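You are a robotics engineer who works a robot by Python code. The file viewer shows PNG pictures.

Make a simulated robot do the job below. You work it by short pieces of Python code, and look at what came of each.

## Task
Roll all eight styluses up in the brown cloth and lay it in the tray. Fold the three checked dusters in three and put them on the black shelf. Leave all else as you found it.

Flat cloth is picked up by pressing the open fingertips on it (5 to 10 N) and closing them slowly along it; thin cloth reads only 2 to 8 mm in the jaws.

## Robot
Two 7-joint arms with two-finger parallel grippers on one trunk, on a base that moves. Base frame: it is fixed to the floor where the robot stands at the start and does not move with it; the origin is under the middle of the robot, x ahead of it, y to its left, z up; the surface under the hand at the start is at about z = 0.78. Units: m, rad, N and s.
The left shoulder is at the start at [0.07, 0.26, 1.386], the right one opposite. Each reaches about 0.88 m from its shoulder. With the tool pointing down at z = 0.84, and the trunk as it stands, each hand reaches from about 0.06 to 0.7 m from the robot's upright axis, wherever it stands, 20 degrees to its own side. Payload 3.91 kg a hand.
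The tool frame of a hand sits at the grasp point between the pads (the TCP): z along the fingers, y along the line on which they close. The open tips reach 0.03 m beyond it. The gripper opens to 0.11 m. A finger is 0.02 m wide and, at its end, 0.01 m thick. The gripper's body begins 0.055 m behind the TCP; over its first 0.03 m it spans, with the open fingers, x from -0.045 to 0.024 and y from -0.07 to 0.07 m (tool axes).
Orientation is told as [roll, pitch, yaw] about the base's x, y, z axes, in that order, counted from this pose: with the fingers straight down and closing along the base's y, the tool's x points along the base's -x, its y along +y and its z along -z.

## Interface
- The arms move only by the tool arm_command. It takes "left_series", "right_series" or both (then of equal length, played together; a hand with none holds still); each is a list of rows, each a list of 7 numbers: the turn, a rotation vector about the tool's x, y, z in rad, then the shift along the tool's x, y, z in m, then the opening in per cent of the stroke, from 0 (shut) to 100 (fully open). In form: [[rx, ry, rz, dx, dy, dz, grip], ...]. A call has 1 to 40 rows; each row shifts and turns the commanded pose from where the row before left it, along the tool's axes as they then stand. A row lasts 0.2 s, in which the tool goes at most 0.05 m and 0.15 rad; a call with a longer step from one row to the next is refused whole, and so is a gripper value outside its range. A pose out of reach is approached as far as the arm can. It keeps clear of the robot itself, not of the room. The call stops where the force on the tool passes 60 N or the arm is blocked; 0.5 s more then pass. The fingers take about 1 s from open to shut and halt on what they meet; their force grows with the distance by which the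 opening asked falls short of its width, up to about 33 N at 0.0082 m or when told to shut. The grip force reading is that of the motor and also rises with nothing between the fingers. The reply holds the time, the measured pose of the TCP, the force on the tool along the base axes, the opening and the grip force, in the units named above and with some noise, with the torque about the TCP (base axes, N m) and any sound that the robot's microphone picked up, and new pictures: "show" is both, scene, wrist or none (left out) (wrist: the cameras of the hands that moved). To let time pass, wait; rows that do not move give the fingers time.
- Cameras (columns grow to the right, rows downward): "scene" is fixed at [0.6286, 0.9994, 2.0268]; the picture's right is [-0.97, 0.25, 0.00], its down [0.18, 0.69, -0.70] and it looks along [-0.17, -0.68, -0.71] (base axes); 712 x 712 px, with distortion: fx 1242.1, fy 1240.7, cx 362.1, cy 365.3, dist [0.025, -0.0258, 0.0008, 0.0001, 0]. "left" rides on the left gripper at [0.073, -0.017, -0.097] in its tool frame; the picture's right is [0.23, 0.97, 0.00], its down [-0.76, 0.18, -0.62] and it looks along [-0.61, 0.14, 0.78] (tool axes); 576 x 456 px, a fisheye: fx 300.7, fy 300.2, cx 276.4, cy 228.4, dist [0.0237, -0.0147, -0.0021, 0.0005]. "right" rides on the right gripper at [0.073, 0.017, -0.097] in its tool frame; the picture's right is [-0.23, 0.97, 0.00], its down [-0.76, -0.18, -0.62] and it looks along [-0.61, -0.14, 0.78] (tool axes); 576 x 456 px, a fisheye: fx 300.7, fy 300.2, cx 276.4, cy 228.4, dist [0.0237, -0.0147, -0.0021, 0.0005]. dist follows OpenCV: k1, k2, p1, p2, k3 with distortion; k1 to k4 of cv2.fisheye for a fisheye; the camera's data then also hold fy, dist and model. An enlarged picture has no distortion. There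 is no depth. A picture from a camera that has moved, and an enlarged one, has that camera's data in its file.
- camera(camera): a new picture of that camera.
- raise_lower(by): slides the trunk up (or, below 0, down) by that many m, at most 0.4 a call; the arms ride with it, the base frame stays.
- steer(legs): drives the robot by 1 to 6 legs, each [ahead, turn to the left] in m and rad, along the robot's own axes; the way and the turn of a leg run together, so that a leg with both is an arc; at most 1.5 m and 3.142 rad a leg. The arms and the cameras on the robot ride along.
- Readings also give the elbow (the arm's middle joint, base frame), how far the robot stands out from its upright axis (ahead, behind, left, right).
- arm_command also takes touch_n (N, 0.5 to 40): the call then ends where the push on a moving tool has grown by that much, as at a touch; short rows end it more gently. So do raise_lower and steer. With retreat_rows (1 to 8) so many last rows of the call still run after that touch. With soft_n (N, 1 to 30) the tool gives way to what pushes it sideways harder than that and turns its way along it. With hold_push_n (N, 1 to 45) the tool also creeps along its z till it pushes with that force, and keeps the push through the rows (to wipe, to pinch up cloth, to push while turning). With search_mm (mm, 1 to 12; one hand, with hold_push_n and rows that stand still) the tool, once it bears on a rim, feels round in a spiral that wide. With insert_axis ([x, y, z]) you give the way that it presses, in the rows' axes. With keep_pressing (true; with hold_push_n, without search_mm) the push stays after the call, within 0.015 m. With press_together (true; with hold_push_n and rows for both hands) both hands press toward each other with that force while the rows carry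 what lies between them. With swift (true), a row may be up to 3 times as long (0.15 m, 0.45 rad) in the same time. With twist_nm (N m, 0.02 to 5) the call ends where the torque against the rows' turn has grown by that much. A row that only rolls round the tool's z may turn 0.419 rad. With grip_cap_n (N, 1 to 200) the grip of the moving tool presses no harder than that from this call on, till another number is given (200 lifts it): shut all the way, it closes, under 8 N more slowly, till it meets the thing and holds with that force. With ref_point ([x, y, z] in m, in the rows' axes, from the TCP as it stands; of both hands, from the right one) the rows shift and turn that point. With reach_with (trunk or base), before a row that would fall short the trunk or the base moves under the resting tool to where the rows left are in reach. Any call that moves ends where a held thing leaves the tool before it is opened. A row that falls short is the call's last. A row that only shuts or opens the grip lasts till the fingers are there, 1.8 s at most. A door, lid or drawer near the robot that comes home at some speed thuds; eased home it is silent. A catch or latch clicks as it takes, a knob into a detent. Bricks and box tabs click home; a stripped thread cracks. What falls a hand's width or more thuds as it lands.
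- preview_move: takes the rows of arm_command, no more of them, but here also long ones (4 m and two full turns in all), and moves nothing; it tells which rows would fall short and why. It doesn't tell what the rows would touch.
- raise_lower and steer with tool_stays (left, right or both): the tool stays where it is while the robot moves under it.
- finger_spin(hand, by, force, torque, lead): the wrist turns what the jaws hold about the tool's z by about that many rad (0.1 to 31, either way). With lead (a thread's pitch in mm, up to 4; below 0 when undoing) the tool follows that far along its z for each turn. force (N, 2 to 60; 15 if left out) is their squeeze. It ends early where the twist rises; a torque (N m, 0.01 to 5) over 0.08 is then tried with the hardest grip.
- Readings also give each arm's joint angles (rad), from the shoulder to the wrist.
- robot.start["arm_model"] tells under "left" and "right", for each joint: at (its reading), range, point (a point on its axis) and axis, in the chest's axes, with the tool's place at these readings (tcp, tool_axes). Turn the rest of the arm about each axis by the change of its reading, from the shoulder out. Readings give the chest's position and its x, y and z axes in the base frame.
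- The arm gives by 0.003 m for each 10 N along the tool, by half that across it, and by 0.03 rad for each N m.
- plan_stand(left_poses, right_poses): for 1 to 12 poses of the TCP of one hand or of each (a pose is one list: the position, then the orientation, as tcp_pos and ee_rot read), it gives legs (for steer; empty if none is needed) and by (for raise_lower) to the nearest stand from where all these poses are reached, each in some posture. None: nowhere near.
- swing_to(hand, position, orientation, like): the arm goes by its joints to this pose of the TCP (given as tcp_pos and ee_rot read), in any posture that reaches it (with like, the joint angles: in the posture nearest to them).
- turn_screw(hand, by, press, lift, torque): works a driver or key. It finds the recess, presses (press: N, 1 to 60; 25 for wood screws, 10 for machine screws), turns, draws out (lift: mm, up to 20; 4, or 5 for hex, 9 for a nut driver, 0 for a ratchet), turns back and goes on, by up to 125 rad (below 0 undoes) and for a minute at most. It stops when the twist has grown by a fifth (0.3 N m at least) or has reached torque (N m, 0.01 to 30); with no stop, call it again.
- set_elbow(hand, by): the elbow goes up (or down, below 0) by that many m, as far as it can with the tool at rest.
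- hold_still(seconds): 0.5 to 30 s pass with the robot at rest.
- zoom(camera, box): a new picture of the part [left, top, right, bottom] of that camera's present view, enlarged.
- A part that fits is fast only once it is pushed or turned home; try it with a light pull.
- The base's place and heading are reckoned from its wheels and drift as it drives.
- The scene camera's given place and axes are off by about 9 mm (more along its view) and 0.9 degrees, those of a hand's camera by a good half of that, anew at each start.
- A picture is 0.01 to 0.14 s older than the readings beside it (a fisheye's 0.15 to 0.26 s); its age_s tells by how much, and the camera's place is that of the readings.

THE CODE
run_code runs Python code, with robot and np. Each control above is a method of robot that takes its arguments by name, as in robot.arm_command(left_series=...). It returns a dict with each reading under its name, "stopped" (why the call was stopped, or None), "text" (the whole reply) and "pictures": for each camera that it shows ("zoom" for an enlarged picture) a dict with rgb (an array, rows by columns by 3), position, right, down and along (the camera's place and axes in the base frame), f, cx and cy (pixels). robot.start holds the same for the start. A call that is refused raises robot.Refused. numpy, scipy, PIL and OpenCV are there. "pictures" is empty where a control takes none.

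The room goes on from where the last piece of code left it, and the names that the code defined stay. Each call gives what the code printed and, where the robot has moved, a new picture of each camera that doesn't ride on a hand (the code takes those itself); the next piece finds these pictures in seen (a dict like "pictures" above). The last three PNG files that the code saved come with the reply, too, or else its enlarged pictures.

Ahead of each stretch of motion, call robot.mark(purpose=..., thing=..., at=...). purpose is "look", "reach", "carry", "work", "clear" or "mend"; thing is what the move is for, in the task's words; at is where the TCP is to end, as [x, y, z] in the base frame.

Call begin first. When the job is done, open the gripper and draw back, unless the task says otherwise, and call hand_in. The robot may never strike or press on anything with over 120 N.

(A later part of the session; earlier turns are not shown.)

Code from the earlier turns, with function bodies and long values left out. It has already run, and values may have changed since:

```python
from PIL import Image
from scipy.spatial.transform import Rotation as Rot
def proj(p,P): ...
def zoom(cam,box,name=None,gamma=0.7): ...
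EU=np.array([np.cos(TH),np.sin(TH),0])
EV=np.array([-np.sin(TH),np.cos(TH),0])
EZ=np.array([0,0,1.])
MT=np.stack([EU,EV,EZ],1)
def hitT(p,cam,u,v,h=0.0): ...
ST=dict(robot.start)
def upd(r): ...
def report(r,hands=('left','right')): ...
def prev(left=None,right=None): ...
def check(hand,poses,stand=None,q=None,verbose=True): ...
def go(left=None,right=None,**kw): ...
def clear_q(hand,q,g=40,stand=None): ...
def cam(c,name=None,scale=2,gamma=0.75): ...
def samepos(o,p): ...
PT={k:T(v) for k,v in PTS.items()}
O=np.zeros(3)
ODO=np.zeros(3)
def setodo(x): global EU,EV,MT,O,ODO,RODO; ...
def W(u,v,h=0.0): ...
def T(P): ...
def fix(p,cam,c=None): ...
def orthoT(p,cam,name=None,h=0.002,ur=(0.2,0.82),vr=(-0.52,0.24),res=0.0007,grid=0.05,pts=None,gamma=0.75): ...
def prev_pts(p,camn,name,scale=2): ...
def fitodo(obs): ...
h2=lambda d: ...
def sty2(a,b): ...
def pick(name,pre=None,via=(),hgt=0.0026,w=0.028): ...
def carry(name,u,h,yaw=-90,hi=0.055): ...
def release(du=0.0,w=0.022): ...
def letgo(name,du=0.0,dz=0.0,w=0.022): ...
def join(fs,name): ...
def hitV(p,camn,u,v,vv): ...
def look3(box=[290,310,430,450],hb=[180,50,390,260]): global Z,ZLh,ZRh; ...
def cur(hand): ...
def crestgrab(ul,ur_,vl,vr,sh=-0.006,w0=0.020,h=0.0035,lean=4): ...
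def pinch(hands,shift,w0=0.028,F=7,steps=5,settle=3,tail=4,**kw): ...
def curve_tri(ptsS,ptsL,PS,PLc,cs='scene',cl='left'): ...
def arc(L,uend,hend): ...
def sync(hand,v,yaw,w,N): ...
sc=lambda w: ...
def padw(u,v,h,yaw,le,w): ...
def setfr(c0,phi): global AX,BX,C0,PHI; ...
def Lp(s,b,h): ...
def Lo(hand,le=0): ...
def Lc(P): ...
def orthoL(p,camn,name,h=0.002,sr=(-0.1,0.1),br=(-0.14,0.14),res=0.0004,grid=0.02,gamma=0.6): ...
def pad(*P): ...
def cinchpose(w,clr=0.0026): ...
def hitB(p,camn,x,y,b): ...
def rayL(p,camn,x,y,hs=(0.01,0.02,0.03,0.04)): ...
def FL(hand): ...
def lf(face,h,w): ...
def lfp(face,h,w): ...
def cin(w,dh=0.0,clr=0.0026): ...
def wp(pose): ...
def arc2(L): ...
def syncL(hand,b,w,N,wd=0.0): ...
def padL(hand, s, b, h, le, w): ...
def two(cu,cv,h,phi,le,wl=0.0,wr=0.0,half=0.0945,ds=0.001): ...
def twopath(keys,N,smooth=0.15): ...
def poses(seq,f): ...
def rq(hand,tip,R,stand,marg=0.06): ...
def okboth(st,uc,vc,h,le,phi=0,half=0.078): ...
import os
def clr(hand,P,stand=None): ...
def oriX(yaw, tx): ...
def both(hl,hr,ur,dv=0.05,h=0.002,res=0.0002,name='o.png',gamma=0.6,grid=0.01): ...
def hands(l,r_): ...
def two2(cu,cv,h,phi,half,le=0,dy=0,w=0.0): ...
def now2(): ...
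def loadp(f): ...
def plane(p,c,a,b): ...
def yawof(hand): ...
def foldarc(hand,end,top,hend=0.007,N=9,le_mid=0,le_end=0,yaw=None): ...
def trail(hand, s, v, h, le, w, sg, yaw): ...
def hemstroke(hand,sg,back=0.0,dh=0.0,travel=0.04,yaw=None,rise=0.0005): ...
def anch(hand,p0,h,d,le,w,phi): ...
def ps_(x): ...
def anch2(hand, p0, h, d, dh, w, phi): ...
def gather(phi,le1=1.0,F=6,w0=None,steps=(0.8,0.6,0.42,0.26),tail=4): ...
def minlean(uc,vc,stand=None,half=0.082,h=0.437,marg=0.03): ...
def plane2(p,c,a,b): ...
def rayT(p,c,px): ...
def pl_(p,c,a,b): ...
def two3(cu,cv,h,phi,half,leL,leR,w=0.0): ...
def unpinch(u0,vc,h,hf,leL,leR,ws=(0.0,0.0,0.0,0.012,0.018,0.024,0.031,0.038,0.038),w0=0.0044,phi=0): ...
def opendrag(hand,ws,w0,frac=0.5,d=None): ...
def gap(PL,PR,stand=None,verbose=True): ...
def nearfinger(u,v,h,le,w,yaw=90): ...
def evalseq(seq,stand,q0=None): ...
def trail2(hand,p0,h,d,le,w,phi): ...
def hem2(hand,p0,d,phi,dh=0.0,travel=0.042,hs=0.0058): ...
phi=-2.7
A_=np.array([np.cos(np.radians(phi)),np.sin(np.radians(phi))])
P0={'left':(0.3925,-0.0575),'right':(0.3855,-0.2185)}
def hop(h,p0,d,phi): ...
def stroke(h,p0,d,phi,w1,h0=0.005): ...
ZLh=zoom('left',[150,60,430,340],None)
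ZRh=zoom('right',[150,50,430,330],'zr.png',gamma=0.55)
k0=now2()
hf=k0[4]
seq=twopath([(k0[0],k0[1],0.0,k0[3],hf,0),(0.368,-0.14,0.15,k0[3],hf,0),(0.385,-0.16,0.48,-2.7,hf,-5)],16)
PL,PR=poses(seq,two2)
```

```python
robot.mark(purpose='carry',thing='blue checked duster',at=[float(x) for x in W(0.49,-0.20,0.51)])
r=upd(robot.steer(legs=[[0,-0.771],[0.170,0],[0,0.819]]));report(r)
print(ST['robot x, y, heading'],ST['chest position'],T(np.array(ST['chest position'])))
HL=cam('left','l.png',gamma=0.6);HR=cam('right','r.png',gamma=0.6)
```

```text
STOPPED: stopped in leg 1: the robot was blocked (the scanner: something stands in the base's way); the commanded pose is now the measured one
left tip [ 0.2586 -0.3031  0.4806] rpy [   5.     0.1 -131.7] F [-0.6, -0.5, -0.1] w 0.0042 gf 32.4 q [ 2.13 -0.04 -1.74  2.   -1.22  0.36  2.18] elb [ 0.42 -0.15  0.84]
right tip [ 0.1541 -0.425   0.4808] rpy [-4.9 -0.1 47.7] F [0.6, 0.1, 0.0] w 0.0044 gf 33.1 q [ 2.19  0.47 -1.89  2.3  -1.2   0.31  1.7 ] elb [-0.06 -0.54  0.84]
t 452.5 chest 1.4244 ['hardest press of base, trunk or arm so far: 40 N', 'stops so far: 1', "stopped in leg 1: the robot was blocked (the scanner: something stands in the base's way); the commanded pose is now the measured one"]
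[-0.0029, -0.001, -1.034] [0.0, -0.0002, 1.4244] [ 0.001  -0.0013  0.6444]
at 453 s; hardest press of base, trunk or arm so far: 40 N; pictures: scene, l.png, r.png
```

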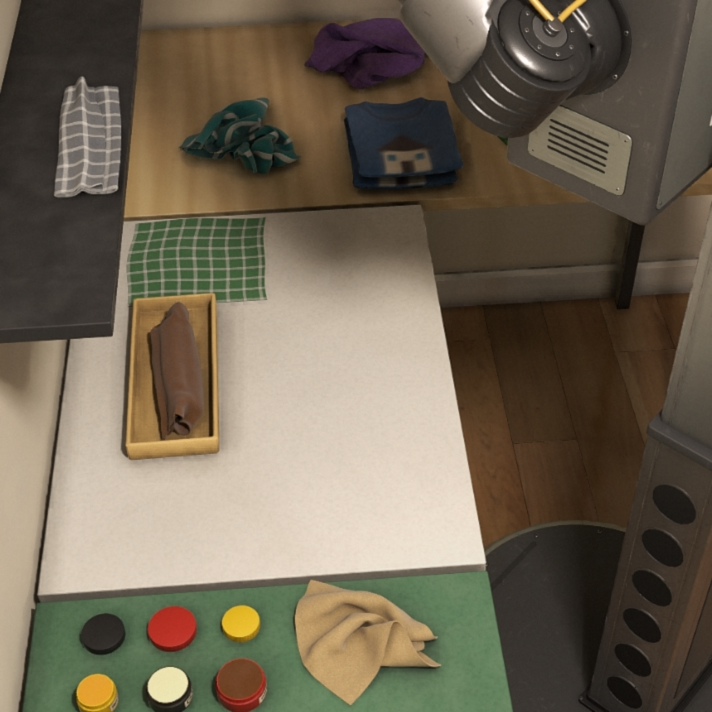

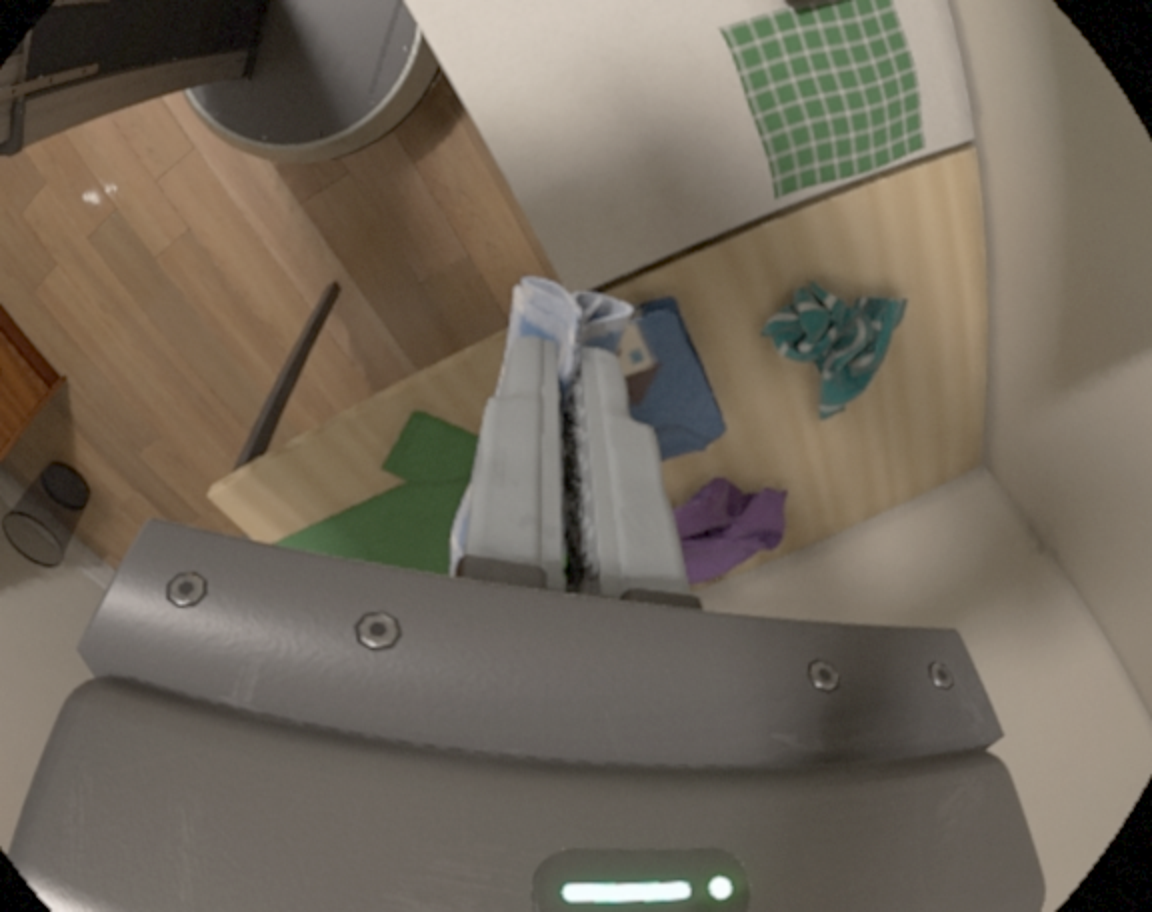

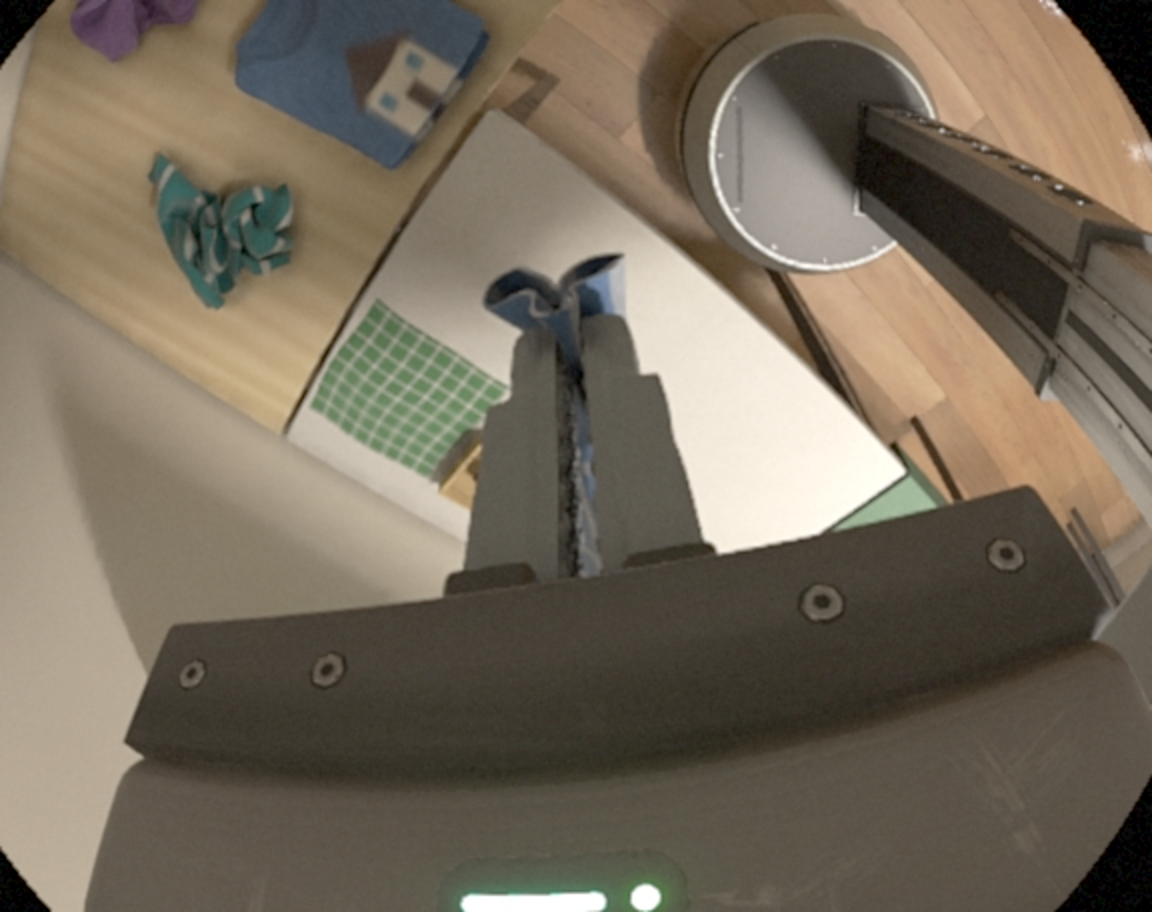

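```python
Zb=zoom('right',[320,0,520,200],'zr.png',gamma=0.5)
Zc=zoom('left',[320,0,500,140],'zl.png',gamma=0.7)
Zd=zoom('right',[120,20,300,240],'z.png',gamma=0.7)
print(ST['text'])
```

```text
time_s: 452.5
left_tcp_pos: [0.1924, -0.3443, 1.2905]
left_ee_rot: [0.087, 0.002, -2.473]
left_contact_force: [-0.6, -0.5, -0.1]
left_torque: [0.03, -0.02, 0.04]
left_grip_width: 0.0042
left_grip_force: 32.4
left_joint angles: [2.135, -0.037, -1.735, 1.997, -1.215, 0.365, 2.183]
left_elbow: [0.387, -0.224, 1.621]
right_tcp_pos: [0.0662, -0.4436, 1.2907]
right_ee_rot: [-0.086, -0.002, 0.658]
right_contact_force: [0.6, 0.1, 0.0]
right_torque: [0.01, 0.02, 0.04]
right_grip_width: 0.0044
right_grip_force: 33.1
right_joint angles: [2.19, 0.466, -1.887, 2.297, -1.196, 0.309, 1.698]
right_elbow: [-0.16, -0.5181, 1.62]
trunk travel left (down, up): [-0.934, 0.006]
robot x, y, heading: [-0.0029, -0.001, -1.034]
stands out: [0.47, 0.28, 0.32, 0.48]
chest position: [0.0, -0.0002, 1.4244]
chest axes: [[0.5151, -0.8571, -0.0002], [0.8571, 0.5151, 0.0001], [0.0, -0.0002, 1.0]]
hardest press of base, trunk or arm so far: 40 N
stops so far: 1
stopped in leg 1: the robot was blocked (the scanner: something stands in the base's way); the commanded pose is now the measured one
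at 453 s; hardest press of base, trunk or arm so far: 40 N; pictures: zr.png, zl.png, z.png
```

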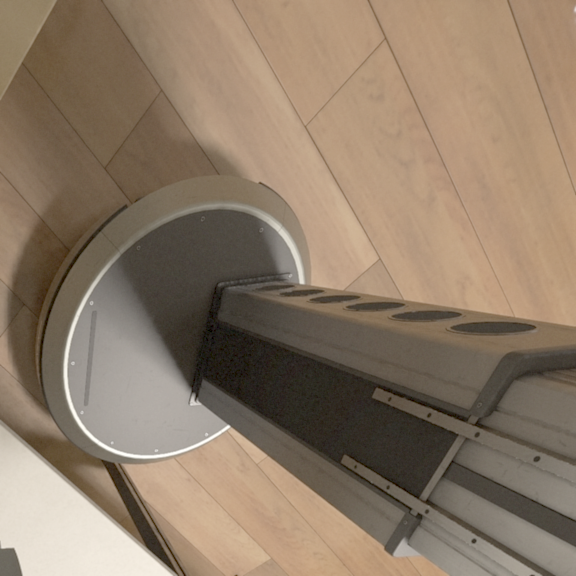

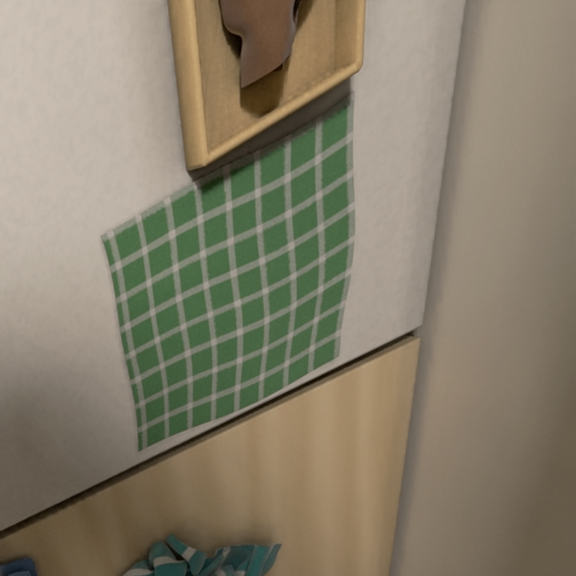

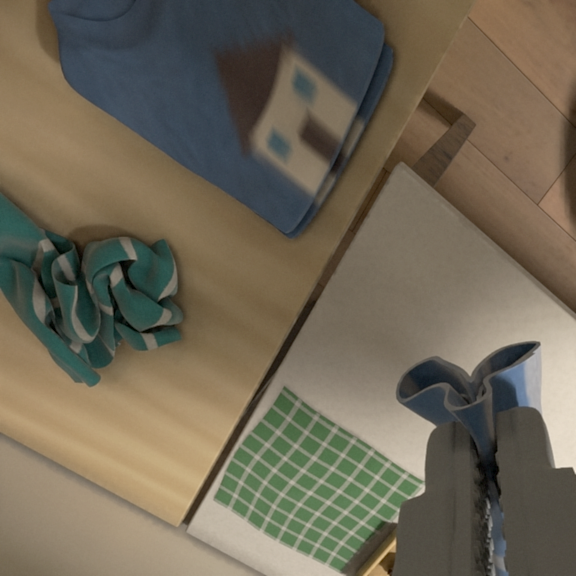

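```python
old=ODO.copy()
fitodo([('left',Zc,{'gdNL':(101,236),'gdNR':(138,451)}),('right',Zd,{'tabNR':(400,162),'gdNR':(286,386)}),('right',HR,{'tabNL':(906/2,472/2)})])
c=np.array(ST['chest position']);print('base at',T(c),'heading',np.degrees(np.arctan2(*(np.array(ST['chest axes'])[0]@MT)[[1,0]])))
print('tab corners',hitT(Zd,'right',187,529,0),hitT(Zc,'left',424,326,0))
orthoT(Zb,'right','o.png',h=-0.78,ur=(-0.45,0.45),vr=(-0.45,0.55),res=0.0012,grid=0.1,gamma=0.45)
print(T(np.array(HR['position'])))
```

```text
odo [-0.0045 -0.0012 -0.0565] res mm [ 2.7  0.8  1.5  1.8 -3.7 -0.8 -2.5  0.6  0.5 -5.2]
base at [0.0041 0.0019 0.6444] heading -45.759356665443725
tab corners [ 0.7702 -0.4989  0.    ] [ 0.7833 -0.4985  0.    ]
[ 0.1047 -0.4565  0.6057]
at 453 s; hardest press of base, trunk or arm so far: 40 N; pictures: o.png
```

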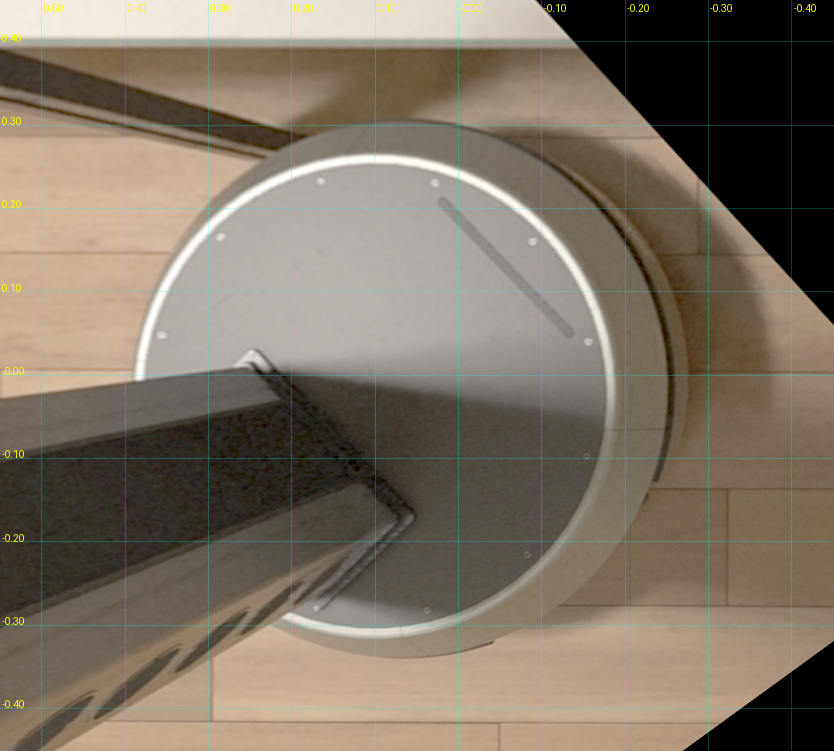

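```python
def simlegs(legs,p0,k=0.945):
    x,y,th=p0;th=np.radians(th);tr=[]
    for d,a in legs:
        for i in range(40):
            th+=a*k/80;x+=d/40*np.cos(th);y+=d/40*np.sin(th);th+=a*k/80;tr.append((x,y,np.degrees(th)))
    tr=np.array(tr)
    for i in range(len(legs)):
        s=tr[i*40:i*40+40];print('leg',i+1,'end',np.round(s[-1],3),'clear',[round(float((np.hypot(s[:,0]-a,s[:,1]-b)-0.28).min()),3) for a,b in ((0.255,0.178),(0.256,0.234),(0.255,-0.468))])
legs=[[-0.08,0.60],[0,-0.80],[0.243,0.10],[0,0.80]]
simlegs(legs,(0.004,0.002,-45.8));simlegs(legs,(0.004,0.002,-45.8),k=1.0);simlegs(legs,(0.004,0.002,-45.8),k=0.9)
```

```text
leg 1 end [ -0.065   0.041 -13.313] clear [0.027, 0.063, 0.255]
leg 2 end [ -0.065   0.041 -56.629] clear [0.068, 0.094, 0.321]
leg 3 end [  0.078  -0.155 -51.214] clear [0.062, 0.094, 0.079]
leg 4 end [ 0.078 -0.155 -7.899] clear [0.097, 0.148, 0.079]
leg 1 end [ -0.065   0.04  -11.423] clear [0.027, 0.063, 0.255]
leg 2 end [ -0.065   0.04  -57.259] clear [0.069, 0.095, 0.32]
leg 3 end [  0.076  -0.158 -51.53 ] clear [0.063, 0.095, 0.078]
leg 4 end [ 0.076 -0.158 -5.693] clear [0.1, 0.151, 0.078]
leg 1 end [ -0.064   0.042 -14.86 ] clear [0.027, 0.063, 0.255]
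leg 2 end [ -0.064   0.042 -56.113] clear [0.067, 0.093, 0.322]
leg 3 end [  0.08   -0.153 -50.957] clear [0.06, 0.093, 0.08]
leg 4 end [ 0.08  -0.153 -9.704] clear [0.095, 0.145, 0.08]
at 453 s; hardest press of base, trunk or arm so far: 40 N; pictures: none, as the robot has not moved
```

```python
legs=[[-0.08,0.60],[0,-0.78],[0.246,0.2],[0,0.69]]
simlegs(legs,(0.004,0.002,-45.8))
robot.mark(purpose='mend',thing='base, round the table leg with the blue checked duster',at=[float(x) for x in W(0.49,-0.20,0.51)])
r=upd(robot.steer(legs=legs));report(r)
print(ST['robot x, y, heading'],T(np.array(ST['chest position'])))
HL=cam('left','l.png',gamma=0.6);HR=cam('right','r.png',gamma=0.6)
```

```text
leg 1 end [ -0.065   0.041 -13.313] clear [0.027, 0.063, 0.255]
leg 2 end [ -0.065   0.041 -55.546] clear [0.068, 0.094, 0.321]
leg 3 end [  0.093  -0.148 -44.717] clear [0.059, 0.093, 0.079]
leg 4 end [ 0.093 -0.148 -7.357] clear [0.084, 0.135, 0.079]
left tip [ 0.488  -0.178   0.4807] rpy [  5.    0.1 -88.1] F [0.1, -0.9, 0.0] w 0.0042 gf 32.9 q [ 2.13 -0.04 -1.73  2.   -1.22  0.36  2.18] elb [0.49 0.05 0.84]
right tip [ 0.5016 -0.3374  0.4809] rpy [-4.8 -0.2 91.3] F [0.0, 0.8, 0.0] w 0.0042 gf 33.3 q [ 2.19  0.47 -1.88  2.3  -1.2   0.31  1.69] elb [ 0.44 -0.57  0.84]
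t 460.4 chest 1.4244 ['hardest press of base, trunk or arm so far: 40 N', 'stops so far: 1']
[0.0494, -0.1691, -0.267] [ 0.0921 -0.1495  0.6444]
at 460 s; hardest press of base, trunk or arm so far: 40 N; pictures: scene, l.png, r.png
```

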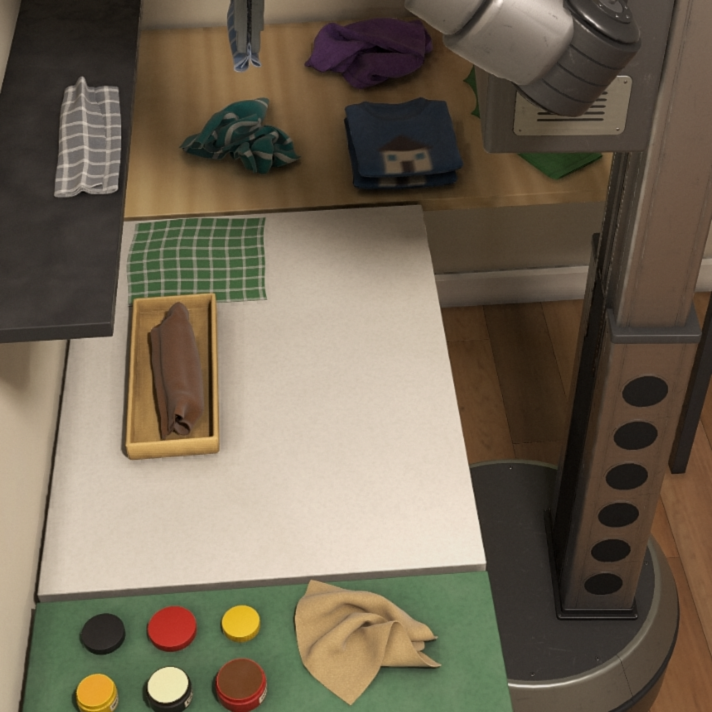

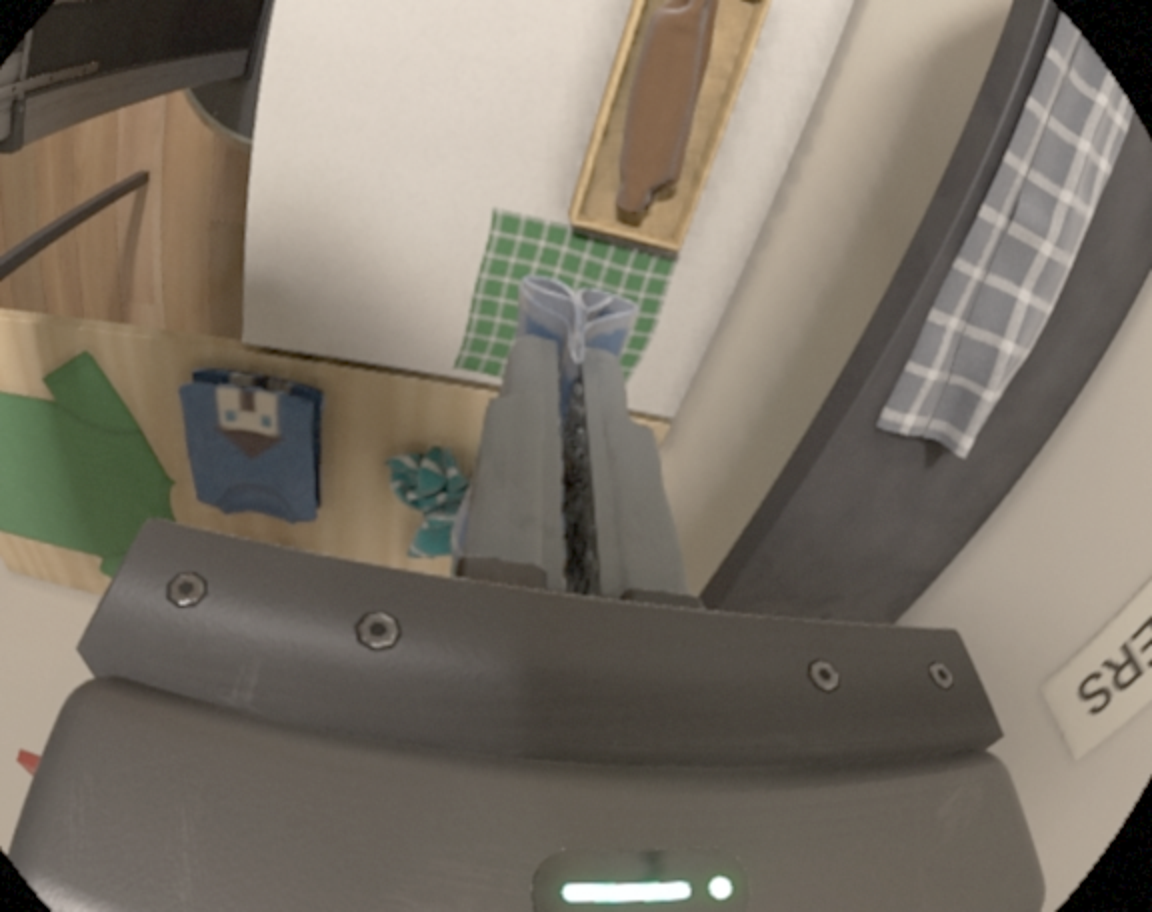

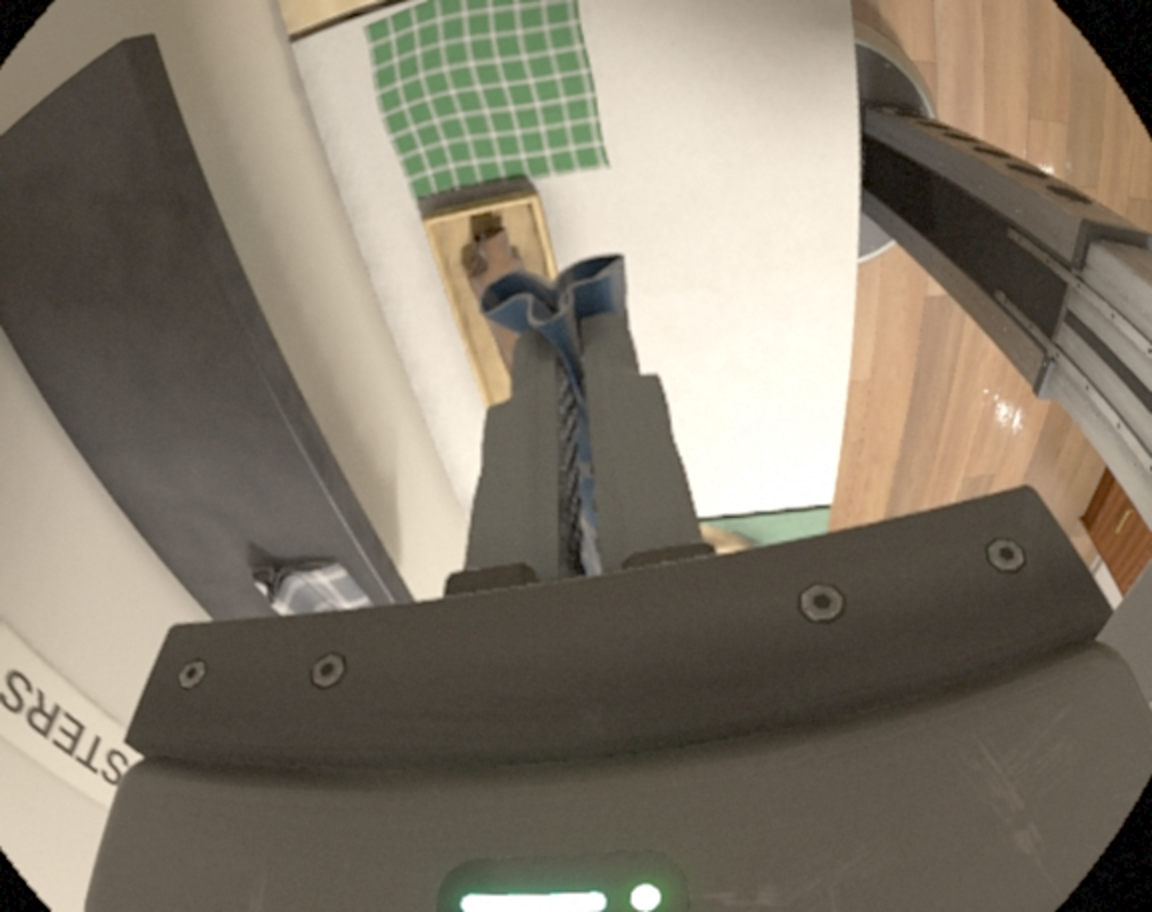

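```python
Za=zoom('left',[100,70,360,240],'zl.png',gamma=0.7)
Zb=zoom('right',[120,0,340,140],'zr.png',gamma=0.7)
Zc=zoom('right',[360,200,460,300],'z.png',gamma=0.7)
```

```text
at 460 s; hardest press of base, trunk or arm so far: 40 N; pictures: zl.png, zr.png, z.png
```

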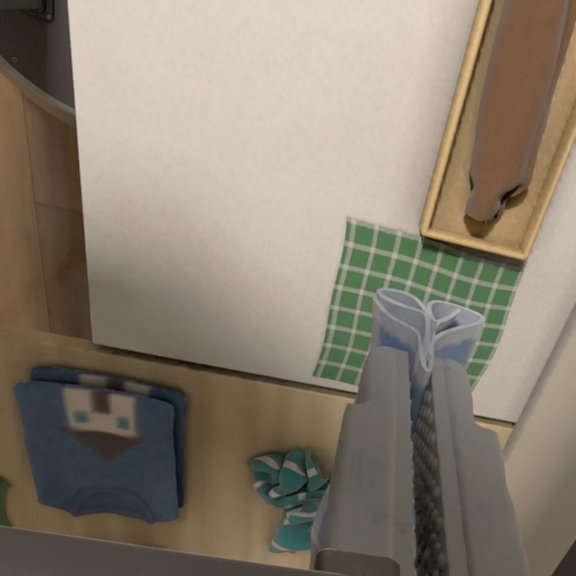

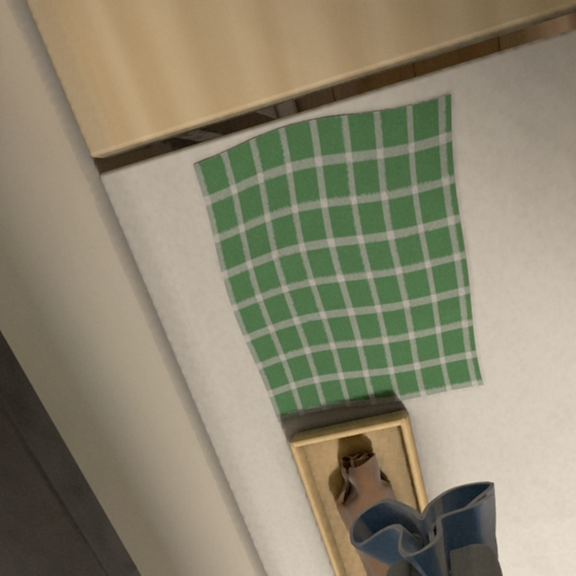

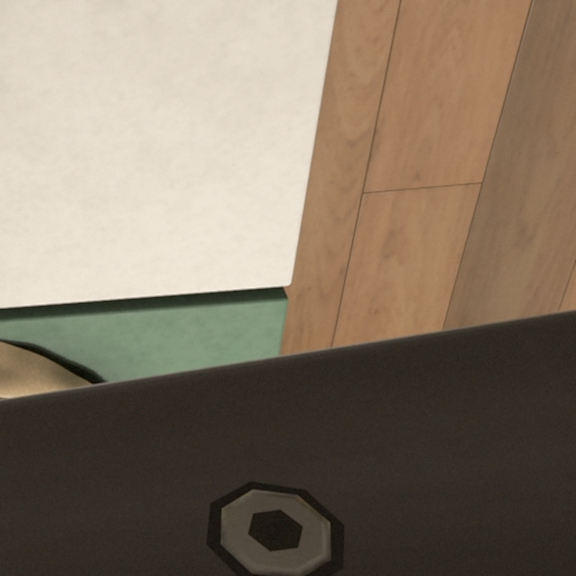

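```python
PT['tabFR']=np.array([0.7787,-0.4964,0.0])
fitodo([('left',Za,{'gdNL':(347,218),'gdNR':(313,375),'tabNR':(92,343),'tabFR':(517,423)}),('right',Zb,{'gdNL':(483,384),'gdNR':(451,94),'tabFR':(101,175)}),('right',Zc,{'tabNL':(293,286)})])
c=np.array(ST['chest position']);print('base at',T(c),'heading',np.degrees(np.arctan2(*(np.array(ST['chest axes'])[0]@MT)[[1,0]])))
print(now2())
Zs=zoom('right',[0,0,180,200],'zr.png',gamma=0.45)
Zg=zoom('left',[400,120,560,280],'zl.png',gamma=0.6)
orthoT(HR,'right','a.png',h=0.421,ur=(0.60,0.80),vr=(-0.52,-0.14),res=0.0005,grid=0.02,gamma=0.45)
orthoT(HL,'left','b.png',h=0.421,ur=(0.60,0.80),vr=(-0.38,0.0),res=0.0005,grid=0.02,gamma=0.55)
Image.fromarray(np.vstack([np.array(Image.open('b.png')),np.array(Image.open('a.png'))])).save('o.png');os.remove('a.png');os.remove('b.png')
```

```text
odo [-0.0136 -0.0045 -0.016 ] res mm [ 1.1  1.4  1.   3.8 -0.8  0.9  2.2  1.4 -0.5 -1.2 -1.1 -0.7 -1.6 -2.1  0.1 -4.3]
base at [ 0.0943 -0.1481  0.6444] heading -4.626193650381708
(np.float64(0.4922997465328196), np.float64(-0.2724172198151392), np.float64(0.4808097700565458), 2.5904993059567367, np.float64(0.08002136126600141))
at 460 s; hardest press of base, trunk or arm so far: 40 N; pictures: zr.png, zl.png, o.png
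```

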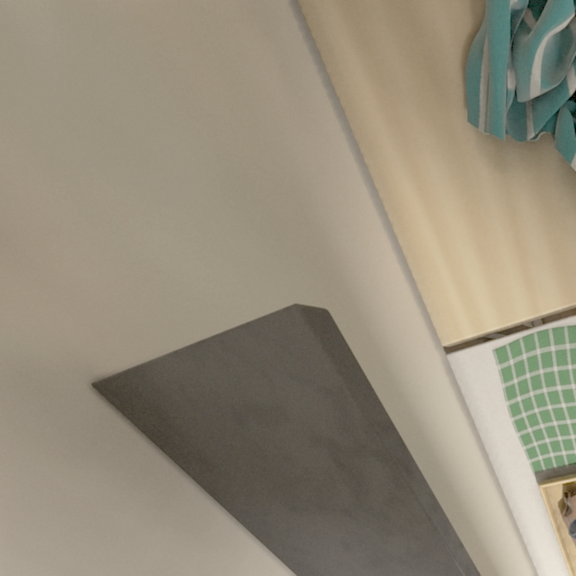

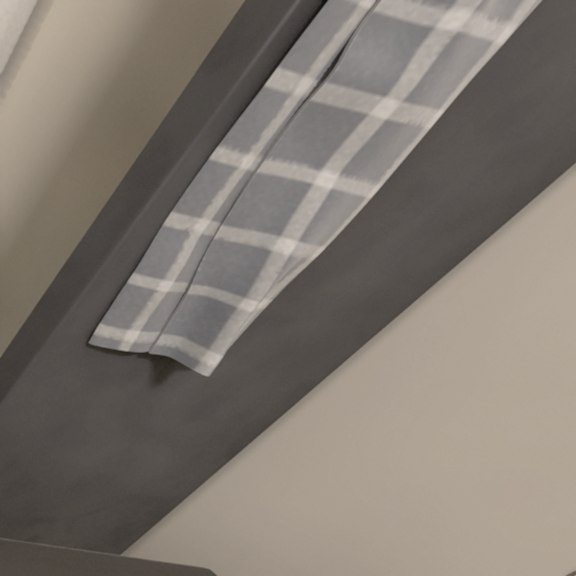

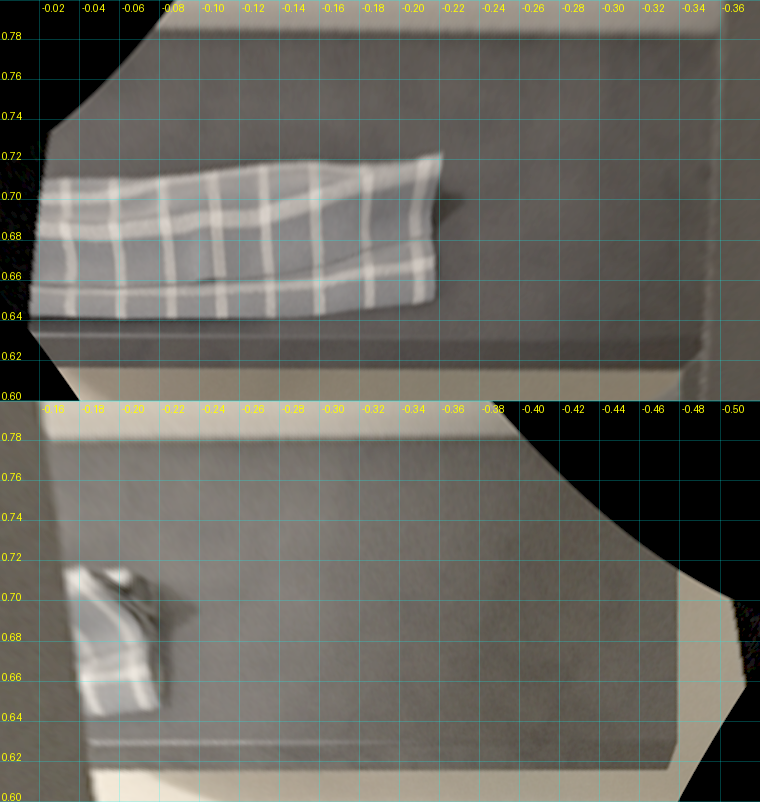

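```python
k0=now2();hf=k0[4];VC=-0.36
def plan_place(VC,u0,leL,leR,w1=0.042):
    k0=now2()
    seq=twopath([(k0[0],k0[1],k0[2],k0[3],k0[4],-5,-5),(0.60,VC+(k0[1]-VC)*0.1,0.478,0,k0[4],leL-4,leR-4),(u0-0.014,VC,0.452,0,k0[4],leL-1,leR-1),(u0,VC,0.4275,0,k0[4],leL,leR)],12,smooth=0.1)
    PL,PR=poses(seq,two3);pad(PL,PR)
    UL,UR=poses([(u0+d,VC,0.423,0,k0[4],leL,leR,2*d) for d in np.linspace(0,w1/2-0.002,5)],two3)
    return PL,PR,UL,UR
for leL in (0,-2):
    PL,PR,UL,UR=plan_place(VC,0.662,leL,0.5)
    gap(PL+UL,PR+UR);check('left',PL+UL);check('right',PR+UR);prev(PL+UL,PR+UR)
```

```text
arm gap [0.16  0.16  0.16  0.16  0.16  0.16  0.155 0.149 0.143 0.14  0.138 0.141 0.141 0.14  0.143 0.145 0.147 0.149]
left 18 {'shelf': 0.002, 'wall': 0.048, 'table': 0.423, 'ik': 0.0063} q end [ 1.96 -0.4  -2.31  0.89 -0.99  0.82  1.5 ]
right 18 {'shelf': 0.0018, 'wall': 0.0433, 'table': 0.4228, 'ik': 0.0001} q end [ 1.98  0.37 -2.16  1.38 -1.22  0.46  0.91]
18 rows: left hand would fall short: row 15, 16, 17, 18 (row 15: the arm would meet the robot's body; short by 0.004 m and 0.0 rad; no clear posture reaches the last pose from here; it does with the base 0.1 m ahead and 0.0 to the left; it does with the tool turned by [-0.052, -0.262, 0.0] rad about the base axes; with reach_with the robot looks for a place from which the rows are in reach)
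arm gap [0.16  0.16  0.16  0.16  0.16  0.16  0.157 0.151 0.145 0.143 0.142 0.141 0.141 0.142 0.14  0.14  0.142 0.144]
left 18 {'shelf': 0.0011, 'wall': 0.051, 'table': 0.4221, 'ik': 0.0037} q end [ 1.95 -0.4  -2.25  0.88 -1.08  0.74  1.45]
right 18 {'shelf': 0.0018, 'wall': 0.0433, 'table': 0.4228, 'ik': 0.0001} q end [ 1.98  0.37 -2.16  1.38 -1.22  0.46  0.91]
18 rows: left hand would fall short: row 17, 18 (row 17: the arm would meet the robot's body; short by 0.005 m and 0.0 rad; no clear posture reaches the last pose from here; it does with the base 0.1 m ahead and 0.0 to the left; it does with the tool turned by [-0.052, -0.262, 0.0] rad about the base axes; with reach_with the robot looks for a place from which the rows are in reach)
at 460 s; hardest press of base, trunk or arm so far: 40 N; pictures: scene
```

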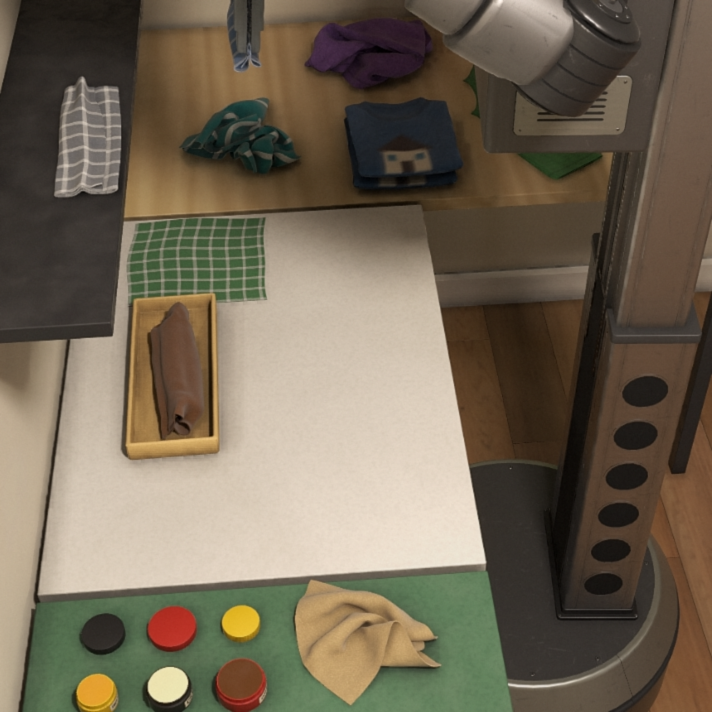

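```python
def chestpose(stand=None):
    if stand is None: return np.array(ST['chest position']),np.array(ST['chest axes']).T
    u,v,hd,ch=stand;return O+EU*u+EV*v+EZ*ch,MT@Rot.from_euler('z',hd,degrees=True).as_matrix()
QN=(np.array(ST['left_joint angles']),np.array(ST['right_joint angles']))
for hd in (-8,-10,-12,-14):
    st=(0.094,-0.148,hd,1.4244)
    PL,PR,UL,UR=plan_place(VC,0.662,0,0.5)
    print('hd',hd,'gap',round(gap(PL+UL,PR+UR,st,False),3),'qL',np.round(check('left',PL+UL,st,verbose=False),2),'qR',np.round(check('right',PR+UR,st,verbose=False),2))
    s=''
    for vc in (-0.2,-0.27,-0.33,-0.386):
        b=evalseq([(0.45,vc,0.35,0,0.08,0),(0.42,vc,0.2,0,0.08,0),(0.32,vc,0.0,0,0.08,0),(0.41,vc,0,0,0.08,-8),(0.50,vc,0,0,0.08,0),(0.43,vc,0,0,0.08,14),(0.41,vc,0.2,0,0.08,0),(0.42,vc,0.48,0,0.08,0)],st,QN)
        s+=' | %.2f ik %.3f sh %.3f gap %.3f q4 %.2f'%(vc,b[:,0].max(),b[:,1].min(),b[:,2].min(),b[:,3].min())
    print(s)
```

```text
hd -8 gap 0.131 qL [ 1.93 -0.34 -2.23  0.88 -1.14  0.75  1.41] qR [ 1.96  0.26 -2.17  1.29 -1.2   0.5   0.87]
 | -0.20 ik 0.000 sh 0.040 gap 0.135 q4 1.35 | -0.27 ik 0.000 sh 0.061 gap 0.146 q4 1.18 | -0.33 ik 0.000 sh 0.087 gap 0.154 q4 0.91 | -0.39 ik 0.161 sh 0.097 gap 0.160 q4 0.46
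hd -10 gap 0.13 qL [ 1.93 -0.27 -2.19  0.96 -1.16  0.69  1.44] qR [ 1.96  0.2  -2.18  1.24 -1.19  0.53  0.84]
 | -0.20 ik 0.000 sh 0.032 gap 0.135 q4 1.39 | -0.27 ik 0.000 sh 0.051 gap 0.145 q4 1.21 | -0.33 ik 0.000 sh 0.077 gap 0.155 q4 0.97 | -0.39 ik 0.000 sh 0.093 gap 0.160 q4 0.42
hd -12 gap 0.128 qL [ 1.94 -0.21 -2.16  1.03 -1.17  0.64  1.47] qR [ 1.95  0.14 -2.2   1.17 -1.18  0.57  0.81]
 | -0.20 ik 0.000 sh 0.024 gap 0.134 q4 1.42 | -0.27 ik 0.000 sh 0.042 gap 0.144 q4 1.25 | -0.33 ik 0.000 sh 0.068 gap 0.155 q4 1.03 | -0.39 ik 0.000 sh 0.091 gap 0.159 q4 0.44
hd -14 gap 0.127 qL [ 1.94 -0.14 -2.13  1.1  -1.18  0.6   1.5 ] qR [ 1.94  0.07 -2.22  1.11 -1.18  0.61  0.79]
 | -0.20 ik 0.001 sh 0.016 gap 0.133 q4 1.45 | -0.27 ik 0.000 sh 0.033 gap 0.143 q4 1.29 | -0.33 ik 0.000 sh 0.060 gap 0.155 q4 1.09 | -0.39 ik 0.000 sh 0.083 gap 0.158 q4 0.71
at 460 s; hardest press of base, trunk or arm so far: 40 N; pictures: none, as the robot has not moved
```

```python
robot.mark(purpose='carry',thing='blue checked duster',at=[float(x) for x in W(0.49,-0.24,0.51)])
r=upd(robot.steer(legs=[[0,-0.13]]));report(r)
Za=zoom('left',[100,50,360,220],'zl.png',gamma=0.7)
Zb=zoom('right',[130,0,350,140],'zr.png',gamma=0.7)
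for c,p in (('left',Za),('right',Zb)):
    print(c,{k:np.round(proj(fix(p,c),W(*PT[k])[None])[0]).tolist() for k in ('gdNL','gdNR','tabNR','tabFR')})
```

```text
left tip [ 0.4774 -0.2485  0.4811] rpy [  5.    0.3 -95.8] F [-0.2, -1.4, 0.1] w 0.0042 gf 33.2 q [ 2.13 -0.04 -1.73  2.   -1.22  0.36  2.19] elb [ 0.52 -0.02  0.84]
right tip [ 0.4637 -0.408   0.4809] rpy [-4.8 -0.4 83.6] F [0.4, 0.2, 0.4] w 0.0044 gf 33.4 q [ 2.19  0.47 -1.88  2.29 -1.2   0.31  1.69] elb [ 0.36 -0.62  0.84]
t 462.0 chest 1.4243 ['hardest press of base, trunk or arm so far: 40 N', 'stops so far: 1']
left {'gdNL': [374.0, 219.0], 'gdNR': [356.0, 391.0], 'tabNR': [144.0, 381.0], 'tabFR': [567.0, 416.0]}
right {'gdNL': [448.0, 443.0], 'gdNR': [383.0, 200.0], 'tabNR': [731.0, 17.0], 'tabFR': [86.0, 317.0]}
at 462 s; hardest press of base, trunk or arm so far: 40 N; pictures: scene, zl.png, zr.png
```

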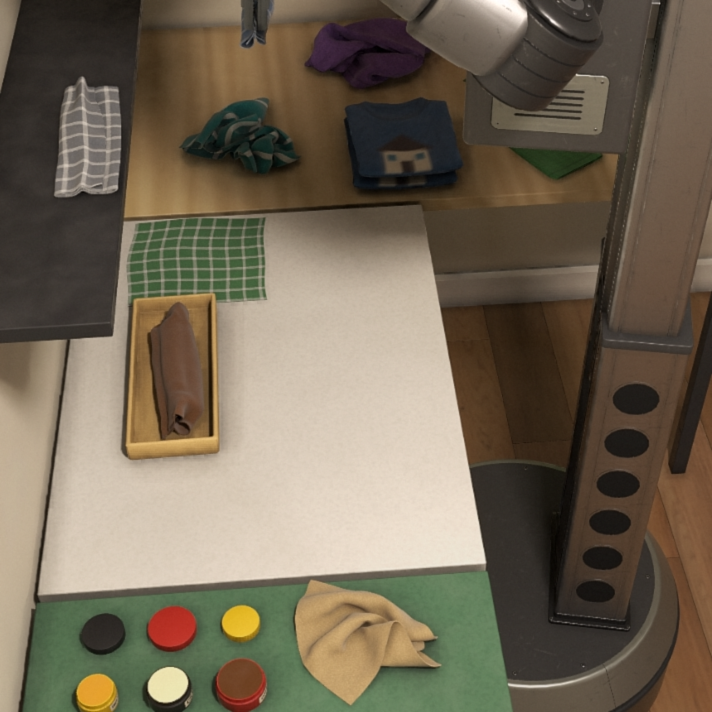

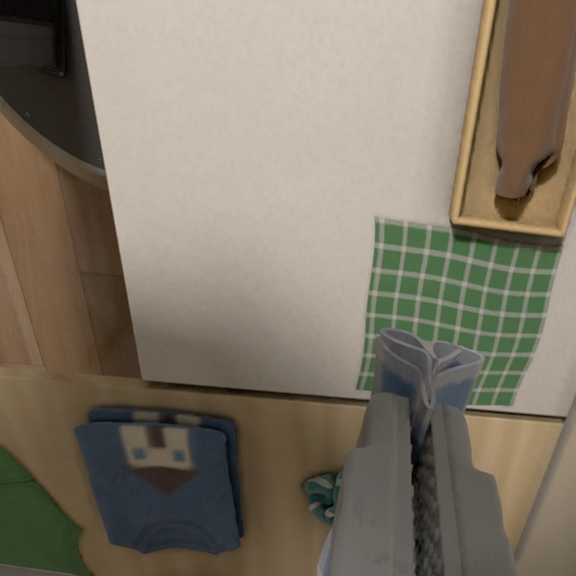

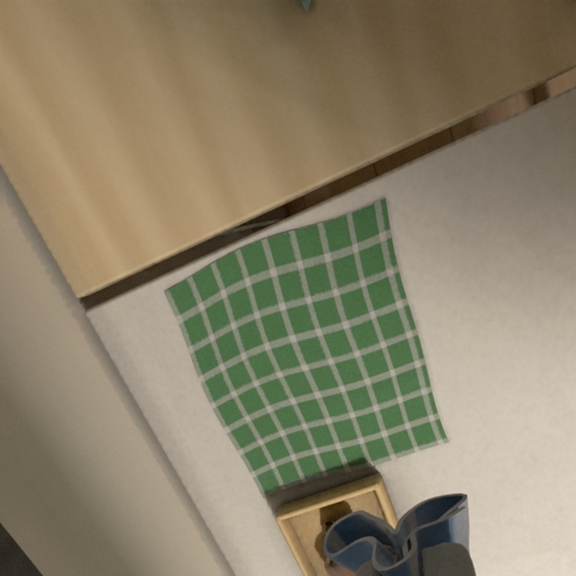

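```python
fitodo([('left',Za,{'gdNL':(375,217),'gdNR':(356,389),'tabNR':(142,378),'tabFR':(567,416)}),('right',Zb,{'gdNL':(449,441),'gdNR':(386,198),'tabFR':(86,312)})])
c=np.array(ST['chest position']);print('base at',T(c),'heading',np.degrees(np.arctan2(*(np.array(ST['chest axes'])[0]@MT)[[1,0]])))
PL,PR,UL,UR=plan_place(VC,0.663,0,0.5)
g=gap(PL+UL,PR+UR);check('left',PL+UL);check('right',PR+UR);t=prev(PL+UL,PR+UR)['text']
if g>0.12 and 'short' not in t:
    robot.mark(purpose='carry',thing='blue checked duster',at=[float(x) for x in PL[-1][0]])
    r=go(PL,PR);gap([cur('left')],[cur('right')])
    ZLh=zoom('left',[170,70,410,310],'zl.png'); ZRh=zoom('right',[170,60,410,300],'zr.png',gamma=0.55)
    both(ZLh,ZRh,(0.61,0.73),dv=0.06,res=0.00024,grid=0.01,h=0.422)
```

```text
odo [-0.0099  0.0001 -0.0248] res mm [ 0.7  0.7  1.2  1.5  0.2  0.8  1.6  2.2 -1.7 -2.6 -1.1 -1.4 -1.  -1.7]
base at [ 0.0916 -0.1562  0.6443] heading -11.874538306914578
arm gap [0.16  0.16  0.16  0.16  0.16  0.16  0.154 0.147 0.141 0.137 0.135 0.135 0.135 0.135 0.134 0.132 0.13  0.128]
left 18 {'shelf': 0.002, 'wall': 0.0442, 'table': 0.423, 'ik': 0.0002} q end [ 1.94 -0.19 -2.16  1.05 -1.16  0.64  1.47]
right 18 {'shelf': 0.0018, 'wall': 0.0421, 'table': 0.4228, 'ik': 0.0002} q end [ 1.94  0.12 -2.2   1.15 -1.19  0.57  0.81]
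18 rows: every row is in reach
left tip [ 0.6638 -0.2767  0.4271] rpy [  0.3  -0.1 -91.5] F [0.1, -0.7, 4.2] w 0.0042 gf 33.7 q [ 1.96 -0.15 -2.1   1.16 -1.17  0.58  1.54] elb [ 0.54 -0.07  0.77]
right tip [ 0.6636 -0.438   0.4277] rpy [ 0.5  0.  88.4] F [0.0, 1.4, 3.2] w 0.0042 gf 33.2 q [ 1.97  0.18 -2.15  1.28 -1.21  0.52  0.88] elb [ 0.45 -0.54  0.77]
t 465.3 chest 1.4241 ["left joints allow a turn about the tool's z of: [4.887, -1.571]", "right joints allow a turn about the tool's z of: [2.269, -4.014]", 'hardest press of base, trunk or arm so far: 40 N', 'stops so far: 1']
arm gap [0.137]
at 466 s; hardest press of base, trunk or arm so far: 40 N; pictures: scene, zl.png, zr.png, o.png
```

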